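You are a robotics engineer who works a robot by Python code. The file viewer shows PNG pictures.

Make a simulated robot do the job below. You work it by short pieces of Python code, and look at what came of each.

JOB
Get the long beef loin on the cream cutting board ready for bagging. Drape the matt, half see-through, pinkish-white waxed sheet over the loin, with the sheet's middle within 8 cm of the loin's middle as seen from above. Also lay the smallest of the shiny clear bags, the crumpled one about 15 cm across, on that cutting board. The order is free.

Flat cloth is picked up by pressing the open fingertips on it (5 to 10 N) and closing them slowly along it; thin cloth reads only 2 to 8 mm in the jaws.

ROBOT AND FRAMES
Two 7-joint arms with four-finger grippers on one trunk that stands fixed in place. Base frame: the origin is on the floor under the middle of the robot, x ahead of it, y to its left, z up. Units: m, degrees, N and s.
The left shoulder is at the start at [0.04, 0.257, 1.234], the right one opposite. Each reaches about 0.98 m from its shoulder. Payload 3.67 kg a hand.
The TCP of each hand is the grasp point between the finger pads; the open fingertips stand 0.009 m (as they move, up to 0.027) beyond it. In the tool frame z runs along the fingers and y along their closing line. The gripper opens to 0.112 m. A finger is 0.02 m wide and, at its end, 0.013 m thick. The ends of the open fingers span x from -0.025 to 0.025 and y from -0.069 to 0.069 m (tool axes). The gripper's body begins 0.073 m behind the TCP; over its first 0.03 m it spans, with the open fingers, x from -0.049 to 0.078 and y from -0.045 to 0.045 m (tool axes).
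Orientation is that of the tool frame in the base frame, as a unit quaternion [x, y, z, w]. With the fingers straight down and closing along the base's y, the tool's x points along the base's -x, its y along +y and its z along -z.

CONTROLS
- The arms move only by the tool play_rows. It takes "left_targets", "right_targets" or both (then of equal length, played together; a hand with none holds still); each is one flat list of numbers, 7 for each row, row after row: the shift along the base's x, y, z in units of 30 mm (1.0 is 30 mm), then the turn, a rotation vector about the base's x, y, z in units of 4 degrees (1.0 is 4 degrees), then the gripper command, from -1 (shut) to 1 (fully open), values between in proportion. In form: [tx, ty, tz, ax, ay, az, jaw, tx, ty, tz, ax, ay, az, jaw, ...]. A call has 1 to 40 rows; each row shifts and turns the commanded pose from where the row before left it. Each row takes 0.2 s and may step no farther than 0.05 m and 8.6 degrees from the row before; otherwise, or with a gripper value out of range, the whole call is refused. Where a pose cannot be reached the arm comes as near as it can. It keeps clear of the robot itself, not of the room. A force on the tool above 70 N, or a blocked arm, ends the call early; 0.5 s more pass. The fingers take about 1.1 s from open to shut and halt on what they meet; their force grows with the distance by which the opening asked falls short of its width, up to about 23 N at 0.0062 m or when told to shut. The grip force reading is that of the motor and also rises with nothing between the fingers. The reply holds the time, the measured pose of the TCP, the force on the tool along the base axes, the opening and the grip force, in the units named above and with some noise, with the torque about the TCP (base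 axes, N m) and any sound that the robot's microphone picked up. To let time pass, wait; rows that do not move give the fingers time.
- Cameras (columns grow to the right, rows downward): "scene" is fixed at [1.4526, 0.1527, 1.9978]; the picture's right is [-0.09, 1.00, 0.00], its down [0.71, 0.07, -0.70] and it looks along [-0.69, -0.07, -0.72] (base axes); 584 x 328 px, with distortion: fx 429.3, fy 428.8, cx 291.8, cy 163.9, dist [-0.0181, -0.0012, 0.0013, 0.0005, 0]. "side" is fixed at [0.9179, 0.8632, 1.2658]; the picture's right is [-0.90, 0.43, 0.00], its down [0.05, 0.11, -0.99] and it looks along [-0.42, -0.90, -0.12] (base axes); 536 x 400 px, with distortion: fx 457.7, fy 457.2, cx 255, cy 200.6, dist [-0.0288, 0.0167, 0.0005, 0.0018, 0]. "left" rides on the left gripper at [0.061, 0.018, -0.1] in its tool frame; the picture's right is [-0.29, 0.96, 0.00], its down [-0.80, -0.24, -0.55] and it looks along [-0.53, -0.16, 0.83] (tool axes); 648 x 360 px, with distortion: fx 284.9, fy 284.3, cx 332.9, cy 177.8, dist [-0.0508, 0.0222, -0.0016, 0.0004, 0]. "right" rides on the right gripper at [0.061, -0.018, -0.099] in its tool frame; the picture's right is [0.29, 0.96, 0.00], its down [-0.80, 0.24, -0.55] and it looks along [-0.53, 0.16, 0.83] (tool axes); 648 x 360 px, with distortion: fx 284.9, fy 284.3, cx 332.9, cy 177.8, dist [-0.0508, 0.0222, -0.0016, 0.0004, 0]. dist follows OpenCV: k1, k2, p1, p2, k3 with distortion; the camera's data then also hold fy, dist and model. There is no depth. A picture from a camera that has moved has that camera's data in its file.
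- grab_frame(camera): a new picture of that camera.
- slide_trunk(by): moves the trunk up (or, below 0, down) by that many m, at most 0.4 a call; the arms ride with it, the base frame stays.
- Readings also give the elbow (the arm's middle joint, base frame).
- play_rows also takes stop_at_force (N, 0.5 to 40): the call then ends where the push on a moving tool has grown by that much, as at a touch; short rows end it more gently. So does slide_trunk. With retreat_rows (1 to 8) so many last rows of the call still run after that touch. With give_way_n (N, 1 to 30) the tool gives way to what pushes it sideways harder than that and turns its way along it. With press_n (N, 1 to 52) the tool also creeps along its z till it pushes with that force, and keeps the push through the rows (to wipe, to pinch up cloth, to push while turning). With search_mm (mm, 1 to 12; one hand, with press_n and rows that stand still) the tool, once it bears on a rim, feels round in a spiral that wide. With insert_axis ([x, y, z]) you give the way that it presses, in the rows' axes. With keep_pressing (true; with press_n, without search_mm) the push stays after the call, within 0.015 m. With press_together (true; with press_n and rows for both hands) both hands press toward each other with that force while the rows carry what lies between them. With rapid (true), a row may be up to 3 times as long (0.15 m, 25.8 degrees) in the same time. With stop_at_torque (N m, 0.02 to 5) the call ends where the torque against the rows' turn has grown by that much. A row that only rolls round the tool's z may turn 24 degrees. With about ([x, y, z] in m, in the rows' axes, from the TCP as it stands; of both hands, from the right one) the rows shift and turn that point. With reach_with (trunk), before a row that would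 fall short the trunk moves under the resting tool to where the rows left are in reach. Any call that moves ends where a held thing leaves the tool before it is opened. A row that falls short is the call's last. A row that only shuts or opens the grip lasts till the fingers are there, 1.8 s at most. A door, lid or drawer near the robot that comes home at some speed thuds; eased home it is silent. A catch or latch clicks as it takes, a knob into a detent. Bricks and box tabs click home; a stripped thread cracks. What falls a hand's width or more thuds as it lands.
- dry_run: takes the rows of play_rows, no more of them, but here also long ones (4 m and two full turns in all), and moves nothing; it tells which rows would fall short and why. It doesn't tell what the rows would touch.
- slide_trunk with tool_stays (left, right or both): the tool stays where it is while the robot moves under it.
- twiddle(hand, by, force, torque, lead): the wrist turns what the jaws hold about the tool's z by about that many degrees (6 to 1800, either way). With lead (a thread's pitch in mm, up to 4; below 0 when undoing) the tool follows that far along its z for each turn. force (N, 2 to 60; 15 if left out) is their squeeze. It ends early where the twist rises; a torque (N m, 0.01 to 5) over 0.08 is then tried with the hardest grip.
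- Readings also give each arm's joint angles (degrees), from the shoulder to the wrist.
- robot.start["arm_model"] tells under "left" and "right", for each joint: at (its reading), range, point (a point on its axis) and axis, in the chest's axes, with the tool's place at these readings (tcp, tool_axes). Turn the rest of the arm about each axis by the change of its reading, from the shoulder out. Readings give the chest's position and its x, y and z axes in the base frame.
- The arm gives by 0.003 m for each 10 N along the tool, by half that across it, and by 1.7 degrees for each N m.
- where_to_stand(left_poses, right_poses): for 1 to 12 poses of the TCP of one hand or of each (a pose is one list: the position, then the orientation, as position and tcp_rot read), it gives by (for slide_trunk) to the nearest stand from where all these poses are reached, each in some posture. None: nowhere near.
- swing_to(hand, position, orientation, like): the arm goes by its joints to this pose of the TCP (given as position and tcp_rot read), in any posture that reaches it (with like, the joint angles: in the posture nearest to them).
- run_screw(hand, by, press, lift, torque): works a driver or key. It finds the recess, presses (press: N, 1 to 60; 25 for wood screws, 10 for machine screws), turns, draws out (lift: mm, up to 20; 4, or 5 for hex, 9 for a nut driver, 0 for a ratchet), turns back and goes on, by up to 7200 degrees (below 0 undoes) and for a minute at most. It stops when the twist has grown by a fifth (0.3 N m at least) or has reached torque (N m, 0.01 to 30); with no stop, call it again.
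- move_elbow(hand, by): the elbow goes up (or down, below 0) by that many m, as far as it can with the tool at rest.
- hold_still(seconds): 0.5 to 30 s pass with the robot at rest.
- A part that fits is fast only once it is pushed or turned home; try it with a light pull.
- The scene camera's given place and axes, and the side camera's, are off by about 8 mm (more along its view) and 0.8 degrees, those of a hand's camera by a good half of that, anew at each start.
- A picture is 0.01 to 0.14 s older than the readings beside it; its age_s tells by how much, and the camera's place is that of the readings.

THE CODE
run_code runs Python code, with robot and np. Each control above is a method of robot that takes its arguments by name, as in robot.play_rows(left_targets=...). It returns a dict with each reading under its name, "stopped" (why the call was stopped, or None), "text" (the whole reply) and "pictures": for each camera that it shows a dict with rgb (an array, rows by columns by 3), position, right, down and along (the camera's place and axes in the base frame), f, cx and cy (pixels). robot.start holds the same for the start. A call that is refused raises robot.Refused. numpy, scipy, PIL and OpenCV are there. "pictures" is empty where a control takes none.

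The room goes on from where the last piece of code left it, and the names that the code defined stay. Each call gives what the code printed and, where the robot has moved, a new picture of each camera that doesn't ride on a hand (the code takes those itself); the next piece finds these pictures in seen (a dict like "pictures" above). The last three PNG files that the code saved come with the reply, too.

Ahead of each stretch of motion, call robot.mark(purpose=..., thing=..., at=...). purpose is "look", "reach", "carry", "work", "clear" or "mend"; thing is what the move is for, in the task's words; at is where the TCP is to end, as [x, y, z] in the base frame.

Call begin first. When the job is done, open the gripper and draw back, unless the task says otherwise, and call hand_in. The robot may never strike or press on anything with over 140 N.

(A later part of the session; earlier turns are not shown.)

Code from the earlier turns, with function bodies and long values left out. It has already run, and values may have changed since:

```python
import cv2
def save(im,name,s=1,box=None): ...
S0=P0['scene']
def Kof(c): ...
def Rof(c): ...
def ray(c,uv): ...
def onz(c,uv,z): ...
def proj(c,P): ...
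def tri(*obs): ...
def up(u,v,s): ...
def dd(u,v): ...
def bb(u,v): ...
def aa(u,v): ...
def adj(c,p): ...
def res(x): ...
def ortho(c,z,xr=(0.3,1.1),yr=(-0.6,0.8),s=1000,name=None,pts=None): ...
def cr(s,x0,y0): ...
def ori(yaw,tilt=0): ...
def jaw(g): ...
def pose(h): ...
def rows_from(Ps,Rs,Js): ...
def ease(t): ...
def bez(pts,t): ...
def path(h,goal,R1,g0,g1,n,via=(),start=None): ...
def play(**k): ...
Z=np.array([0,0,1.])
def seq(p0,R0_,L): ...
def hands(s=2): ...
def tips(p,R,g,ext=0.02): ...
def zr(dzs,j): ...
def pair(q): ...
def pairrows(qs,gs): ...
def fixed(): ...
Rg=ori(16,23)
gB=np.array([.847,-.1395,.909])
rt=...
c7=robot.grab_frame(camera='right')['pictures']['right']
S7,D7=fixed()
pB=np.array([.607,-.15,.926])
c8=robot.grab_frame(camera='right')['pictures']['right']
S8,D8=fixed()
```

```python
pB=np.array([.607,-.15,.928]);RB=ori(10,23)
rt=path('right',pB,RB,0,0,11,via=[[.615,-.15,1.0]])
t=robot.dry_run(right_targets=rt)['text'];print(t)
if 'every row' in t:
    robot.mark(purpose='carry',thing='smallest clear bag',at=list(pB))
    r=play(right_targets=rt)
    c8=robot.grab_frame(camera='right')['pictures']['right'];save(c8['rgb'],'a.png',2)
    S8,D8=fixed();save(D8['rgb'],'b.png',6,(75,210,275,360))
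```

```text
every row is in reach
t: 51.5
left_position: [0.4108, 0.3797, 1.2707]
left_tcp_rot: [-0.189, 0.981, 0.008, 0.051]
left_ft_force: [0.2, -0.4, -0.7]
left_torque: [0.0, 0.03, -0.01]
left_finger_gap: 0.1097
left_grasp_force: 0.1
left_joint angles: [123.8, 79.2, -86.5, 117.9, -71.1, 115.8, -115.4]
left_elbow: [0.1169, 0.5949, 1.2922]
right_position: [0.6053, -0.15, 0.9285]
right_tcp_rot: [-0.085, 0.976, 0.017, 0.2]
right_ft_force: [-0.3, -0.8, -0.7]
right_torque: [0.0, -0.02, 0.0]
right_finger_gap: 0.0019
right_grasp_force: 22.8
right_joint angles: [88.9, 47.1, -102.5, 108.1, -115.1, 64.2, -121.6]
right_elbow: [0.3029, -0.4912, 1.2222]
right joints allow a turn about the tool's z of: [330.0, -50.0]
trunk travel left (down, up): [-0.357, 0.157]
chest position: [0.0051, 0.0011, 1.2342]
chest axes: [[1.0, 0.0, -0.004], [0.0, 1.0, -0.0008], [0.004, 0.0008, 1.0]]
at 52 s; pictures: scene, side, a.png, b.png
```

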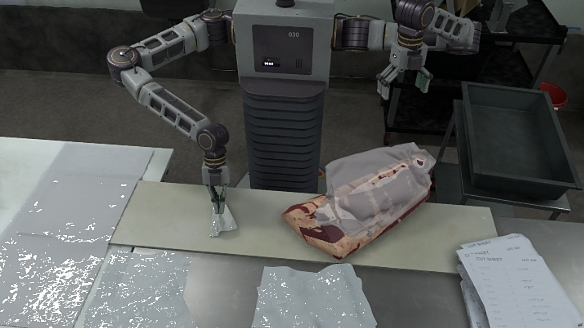

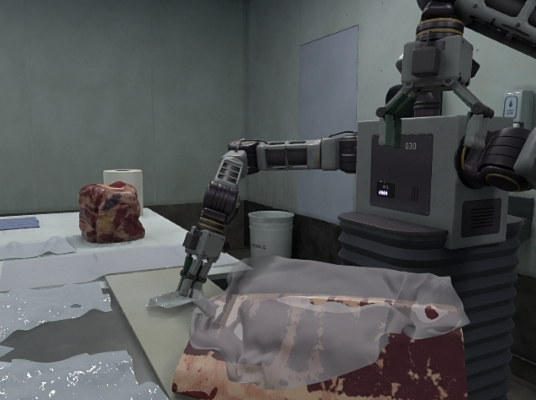

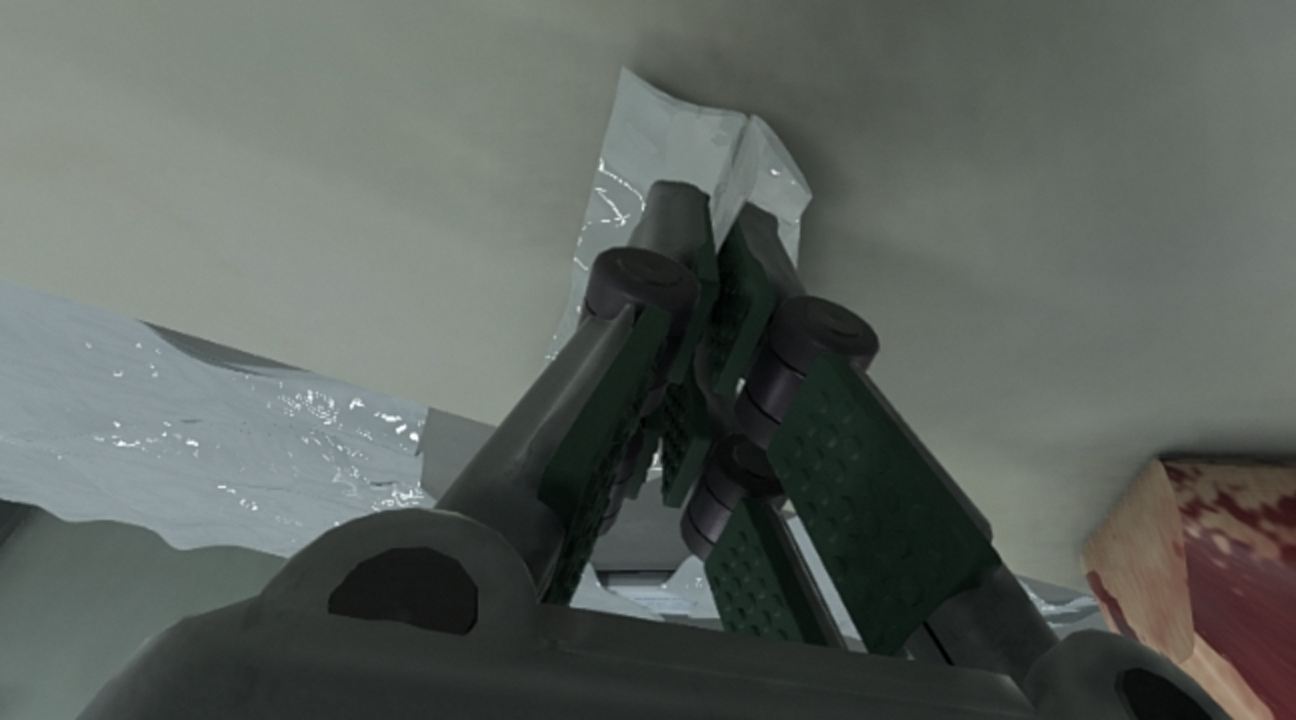

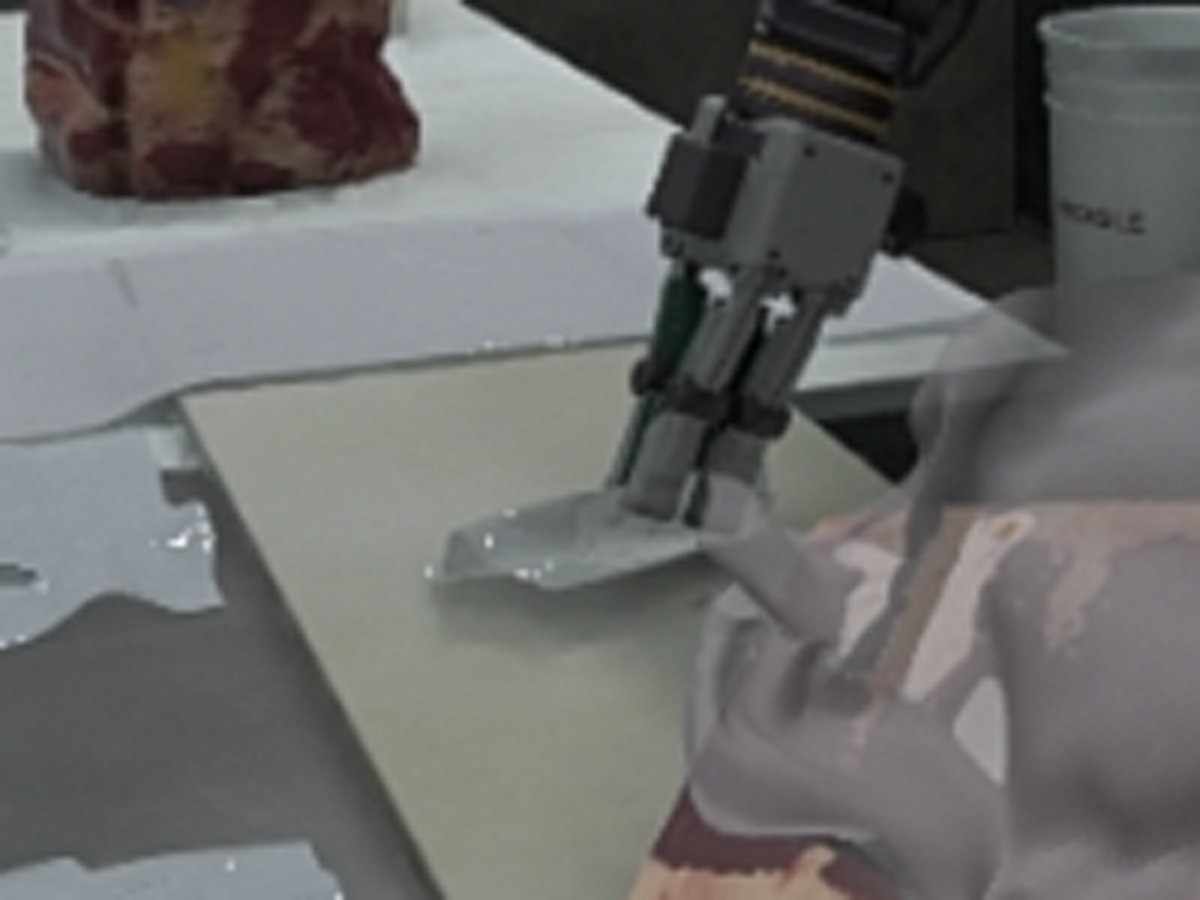

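```python
end=np.array([.47,-.17,1.19])
rt=[]
for i,g in enumerate((.014,.026,.038,.05,.062,.07,.07)): rt+=[0,0,(-.003/.03 if i==0 else 0),0,0,0,jaw(g)]
p0,R0_=pose('right')
rt+=path('right',end,ori(10,5),.07,.112,14,via=[[.585,-.153,1.08]],start=(p0-.003*Z,R0_))
t=robot.dry_run(right_targets=rt)['text'];print(t)
if 'every row' in t:
    robot.mark(purpose='clear',thing='smallest clear bag',at=list(end))
    r=play(right_targets=rt)
    S9,D9=fixed();H9=hands(2);save(S9['rgb'],'a.png',3)
```

```text
every row is in reach
t: 57.0
left_position: [0.4108, 0.3796, 1.2707]
left_tcp_rot: [-0.189, 0.981, 0.008, 0.051]
left_ft_force: [-0.1, -0.5, -0.2]
left_torque: [0.01, -0.02, 0.02]
left_finger_gap: 0.1097
left_grasp_force: 0.1
left_joint angles: [123.6, 79.2, -86.5, 118.0, -71.2, 115.7, -115.5]
left_elbow: [0.1194, 0.5944, 1.2937]
right_position: [0.4717, -0.1692, 1.191]
right_tcp_rot: [-0.086, 0.995, 0.003, 0.046]
right_ft_force: [0.7, 0.4, -1.0]
right_torque: [-0.01, -0.02, 0.0]
right_finger_gap: 0.1092
right_grasp_force: 0.0
right_joint angles: [110.0, 52.9, -86.2, 116.9, -74.7, 98.9, -124.3]
right_elbow: [0.2633, -0.5171, 1.32]
right joints allow a turn about the tool's z of: [300.0, -50.0]
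trunk travel left (down, up): [-0.357, 0.157]
chest position: [0.0045, 0.0024, 1.2369]
chest axes: [[1.0, 0.0, -0.0036], [0.0, 1.0, -0.0007], [0.0036, 0.0007, 1.0]]
at 57 s; pictures: scene, side, left.png, right.png, a.png
```

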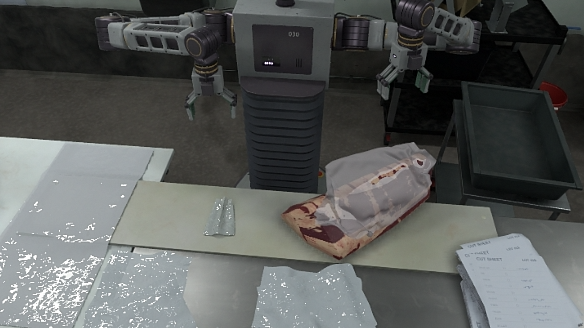

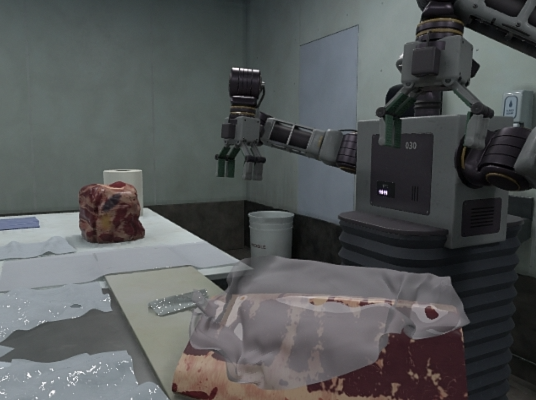

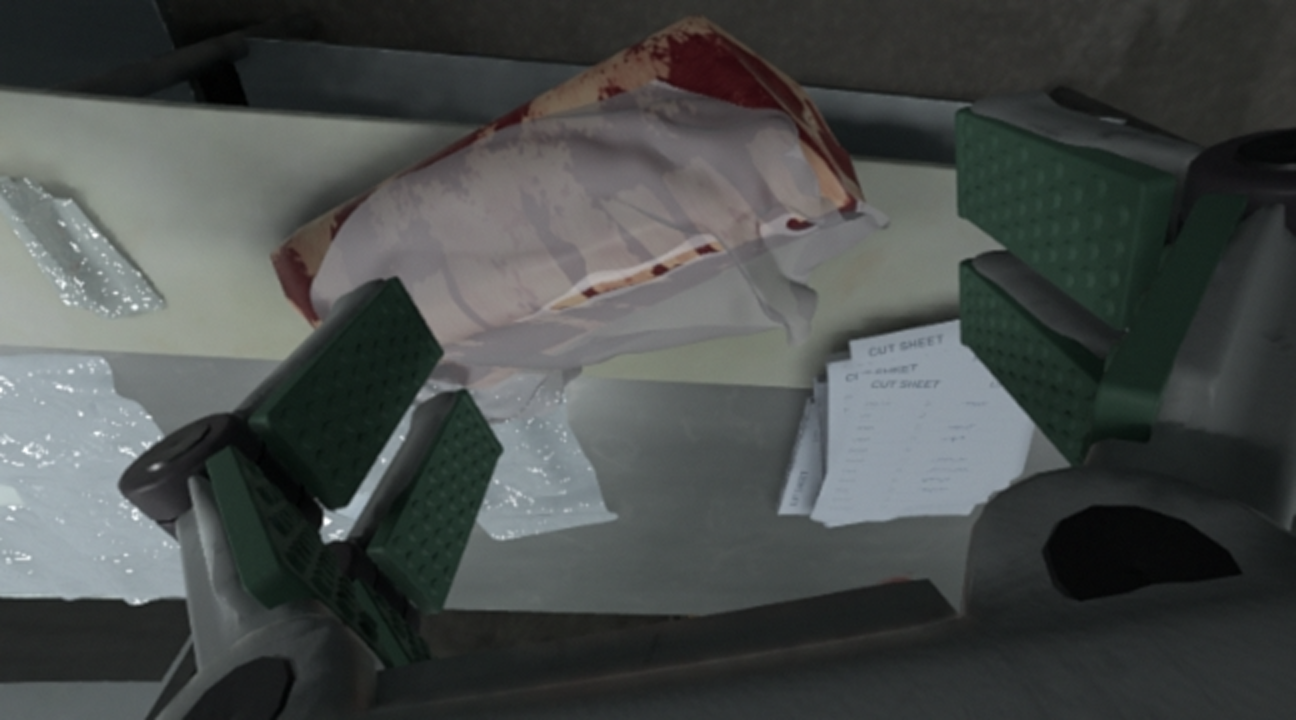

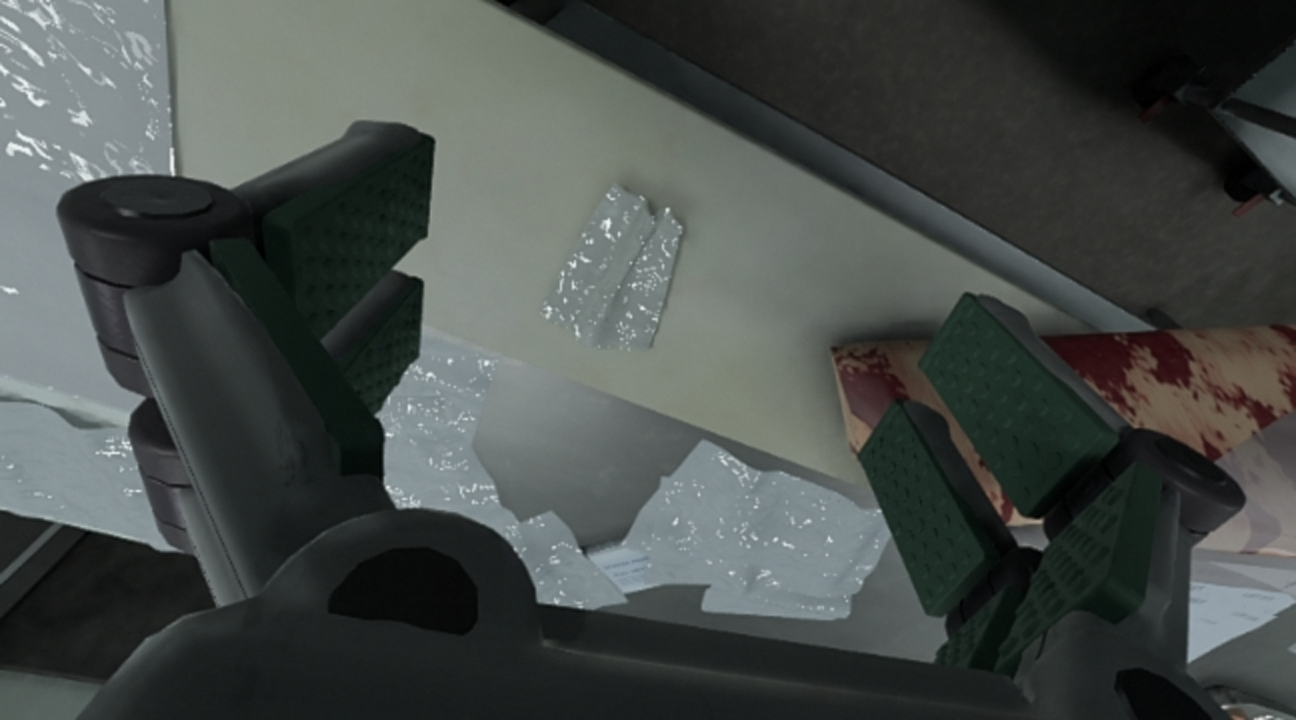

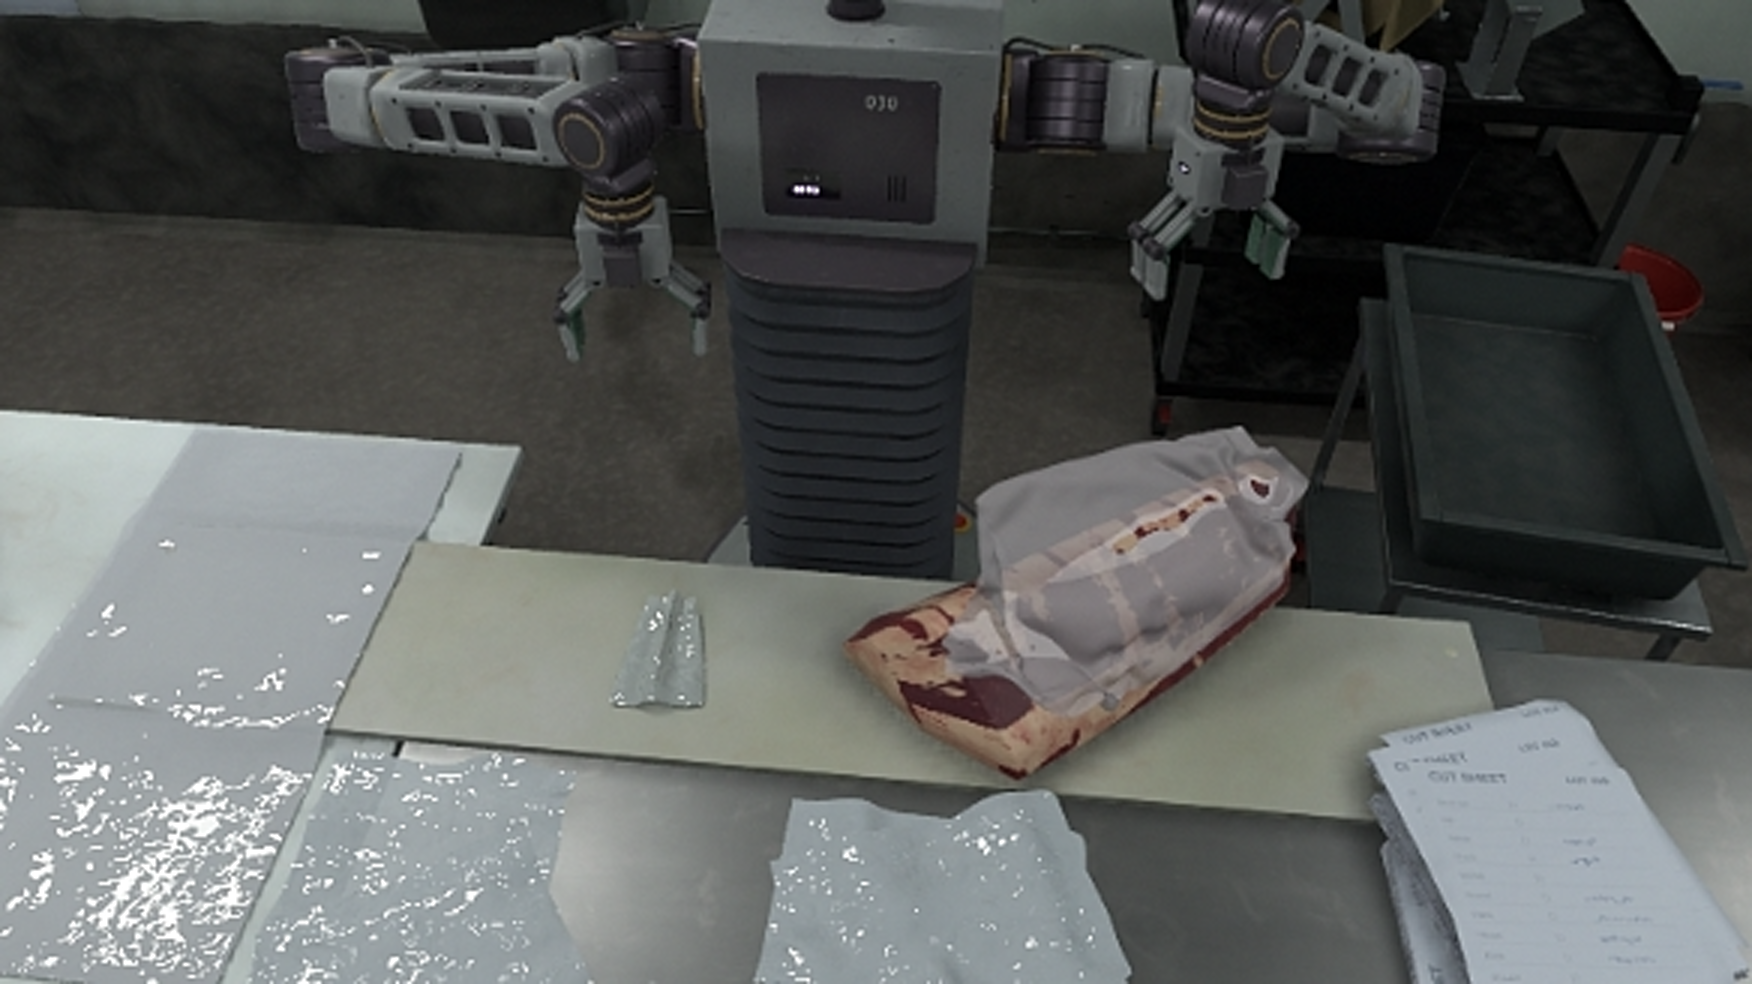

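```python
Lh=H9['left'];d4=cr(4,150,210)
pts={'left tip':tri((S9,up(1309,483,3)),(Lh,up(891,224,2)),(D9,d4(1281,450))),
'near-left corner':tri((S9,up(1240,425,3)),(Lh,up(657,80,2)),(D9,d4(1200,268))),
'far-left fold':tri((S9,up(1294,548,3)),(Lh,up(797,343,2)),(D9,d4(915,580))),
'far crumple':tri((S9,up(1110,708,3)),(Lh,up(562,400,2)),(D9,d4(315,672))),
'right tip':tri((S9,up(950,630,3)),(D9,d4(170,340)))}
for k,v in pts.items():print(k,v)
P=np.array([v[0] for v in pts.values()]+[[.565,.32,1.04],[.63,.21,1.015],[.52,.39,1.05]])
co=np.linalg.lstsq(np.c_[P[:,:2],np.ones(len(P))],P[:,2],rcond=None)[0];print(co)
out=[(978,497),(1040,470),(1140,441),(1180,440),(1240,425),(1280,450),(1309,483),(1292,520),(1294,550),(1270,590),(1210,642),(1150,682),(1110,708),(1060,716),(1025,695),(1005,675),(950,670),(950,630),(980,585)]
W=[]
for u,v in out:
    o,d=ray(S9,up(u,v,3));t=(co[2]+co[:2]@o[:2]-o[2])/(d[2]-co[:2]@d[:2]);W.append(o+t*d)
W=np.array(W);print(W.round(3))
m=cv2.moments((W[:,:2]*1000).astype(np.float32));cs=np.array([m['m10'],m['m01']])/m['m00']/1000
m=cv2.moments(np.array([(616,52),(700,130),(758,240),(487,536),(400,405)],np.float32));cl=np.array([m['m10'],m['m01']])/m['m00']/1000
print('sheet',cs,'loin',cl,'dist',np.linalg.norm(cs-cl))
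save(D9['rgb'],'c.png',4,(150,210,500,400))
save(np.clip(np.abs(S9['rgb'].astype(int)-S0['rgb'])*4,0,255).astype(np.uint8),'d.png',2)
```

```text
left tip (array([0.4771, 0.5221, 1.0599]), [[0.0, -0.2], [-2.9, 1.6], [3.1, 0.8]])
near-left corner (array([0.409 , 0.4193, 1.0782]), [[-11.3, -2.3], [40.2, 9.5], [-4.7, 0.3]])
far-left fold (array([0.5783, 0.4945, 1.0438]), [[-0.9, 5.4], [-0.9, -0.4], [10.0, -11.1]])
far crumple (array([0.7109, 0.3238, 0.9619]), [[0.2, 0.5], [4.1, -5.5], [-6.3, -7.7]])
right tip (array([0.691 , 0.1633, 1.0231]), [[-0.4, 3.8], [4.9, -4.6]])
[-0.34667801 -0.05073412  1.25054663]
[[0.53  0.183 1.057]
 [0.494 0.245 1.067]
 [0.451 0.348 1.077]
 [0.445 0.389 1.077]
 [0.421 0.453 1.082]
 [0.444 0.494 1.072]
 [0.477 0.522 1.059]
 [0.519 0.503 1.045]
 [0.55  0.503 1.034]
 [0.594 0.477 1.02 ]
 [0.652 0.416 1.004]
 [0.696 0.358 0.991]
 [0.724 0.32  0.983]
 [0.737 0.273 0.981]
 [0.721 0.239 0.988]
 [0.704 0.219 0.995]
 [0.705 0.166 0.998]
 [0.667 0.164 1.011]
 [0.62  0.19  1.026]]
sheet [0.57596932 0.33656332] loin [0.57753475 0.29263754] dist 0.04395366459073454
at 57 s; pictures: c.png, d.png
```

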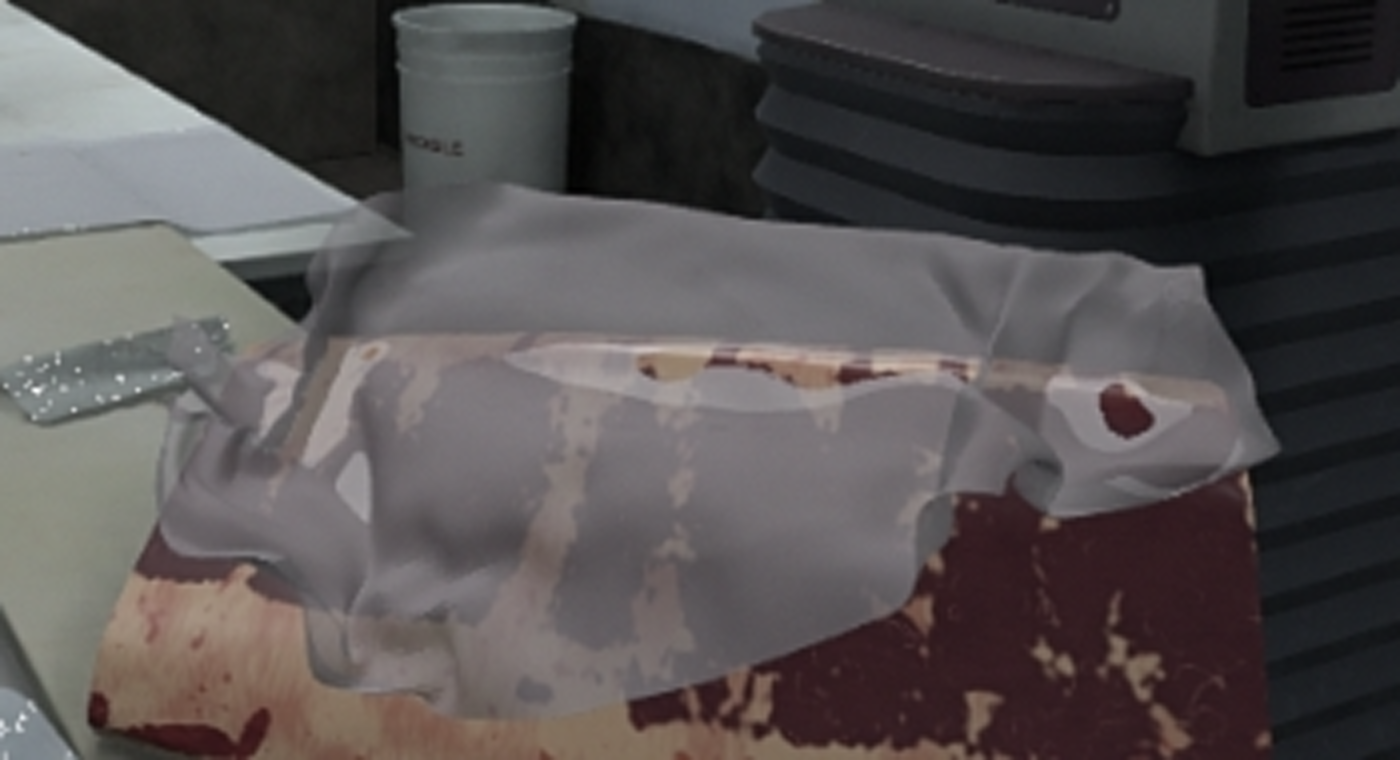

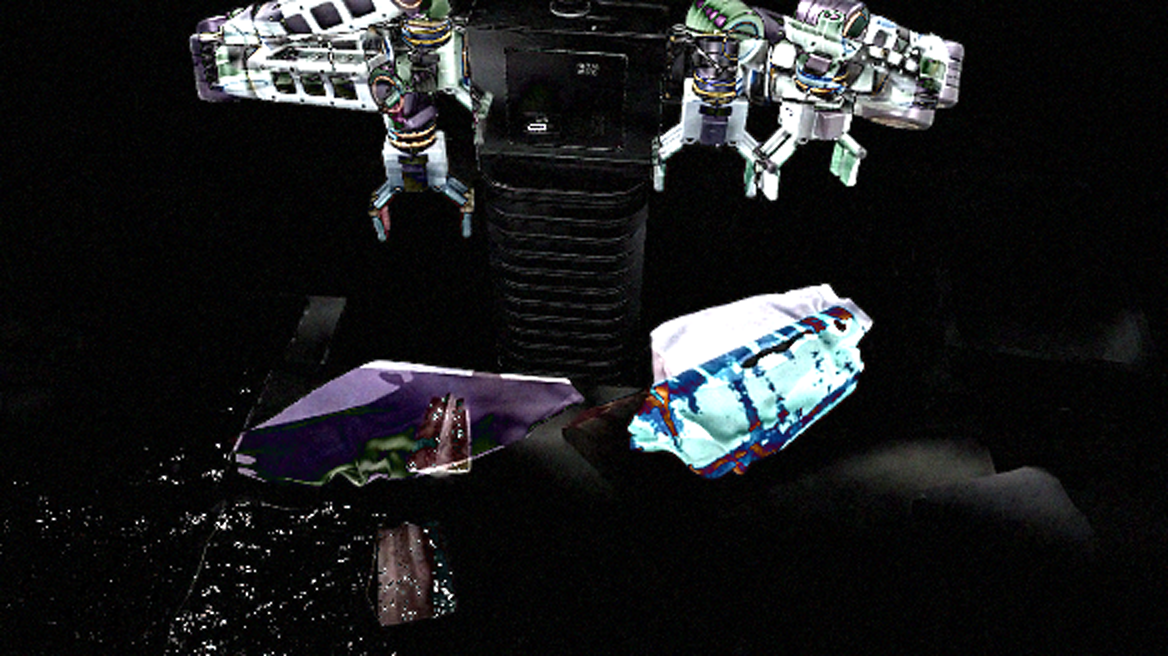

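Request:
hand_in()

```text
Handed in.
```

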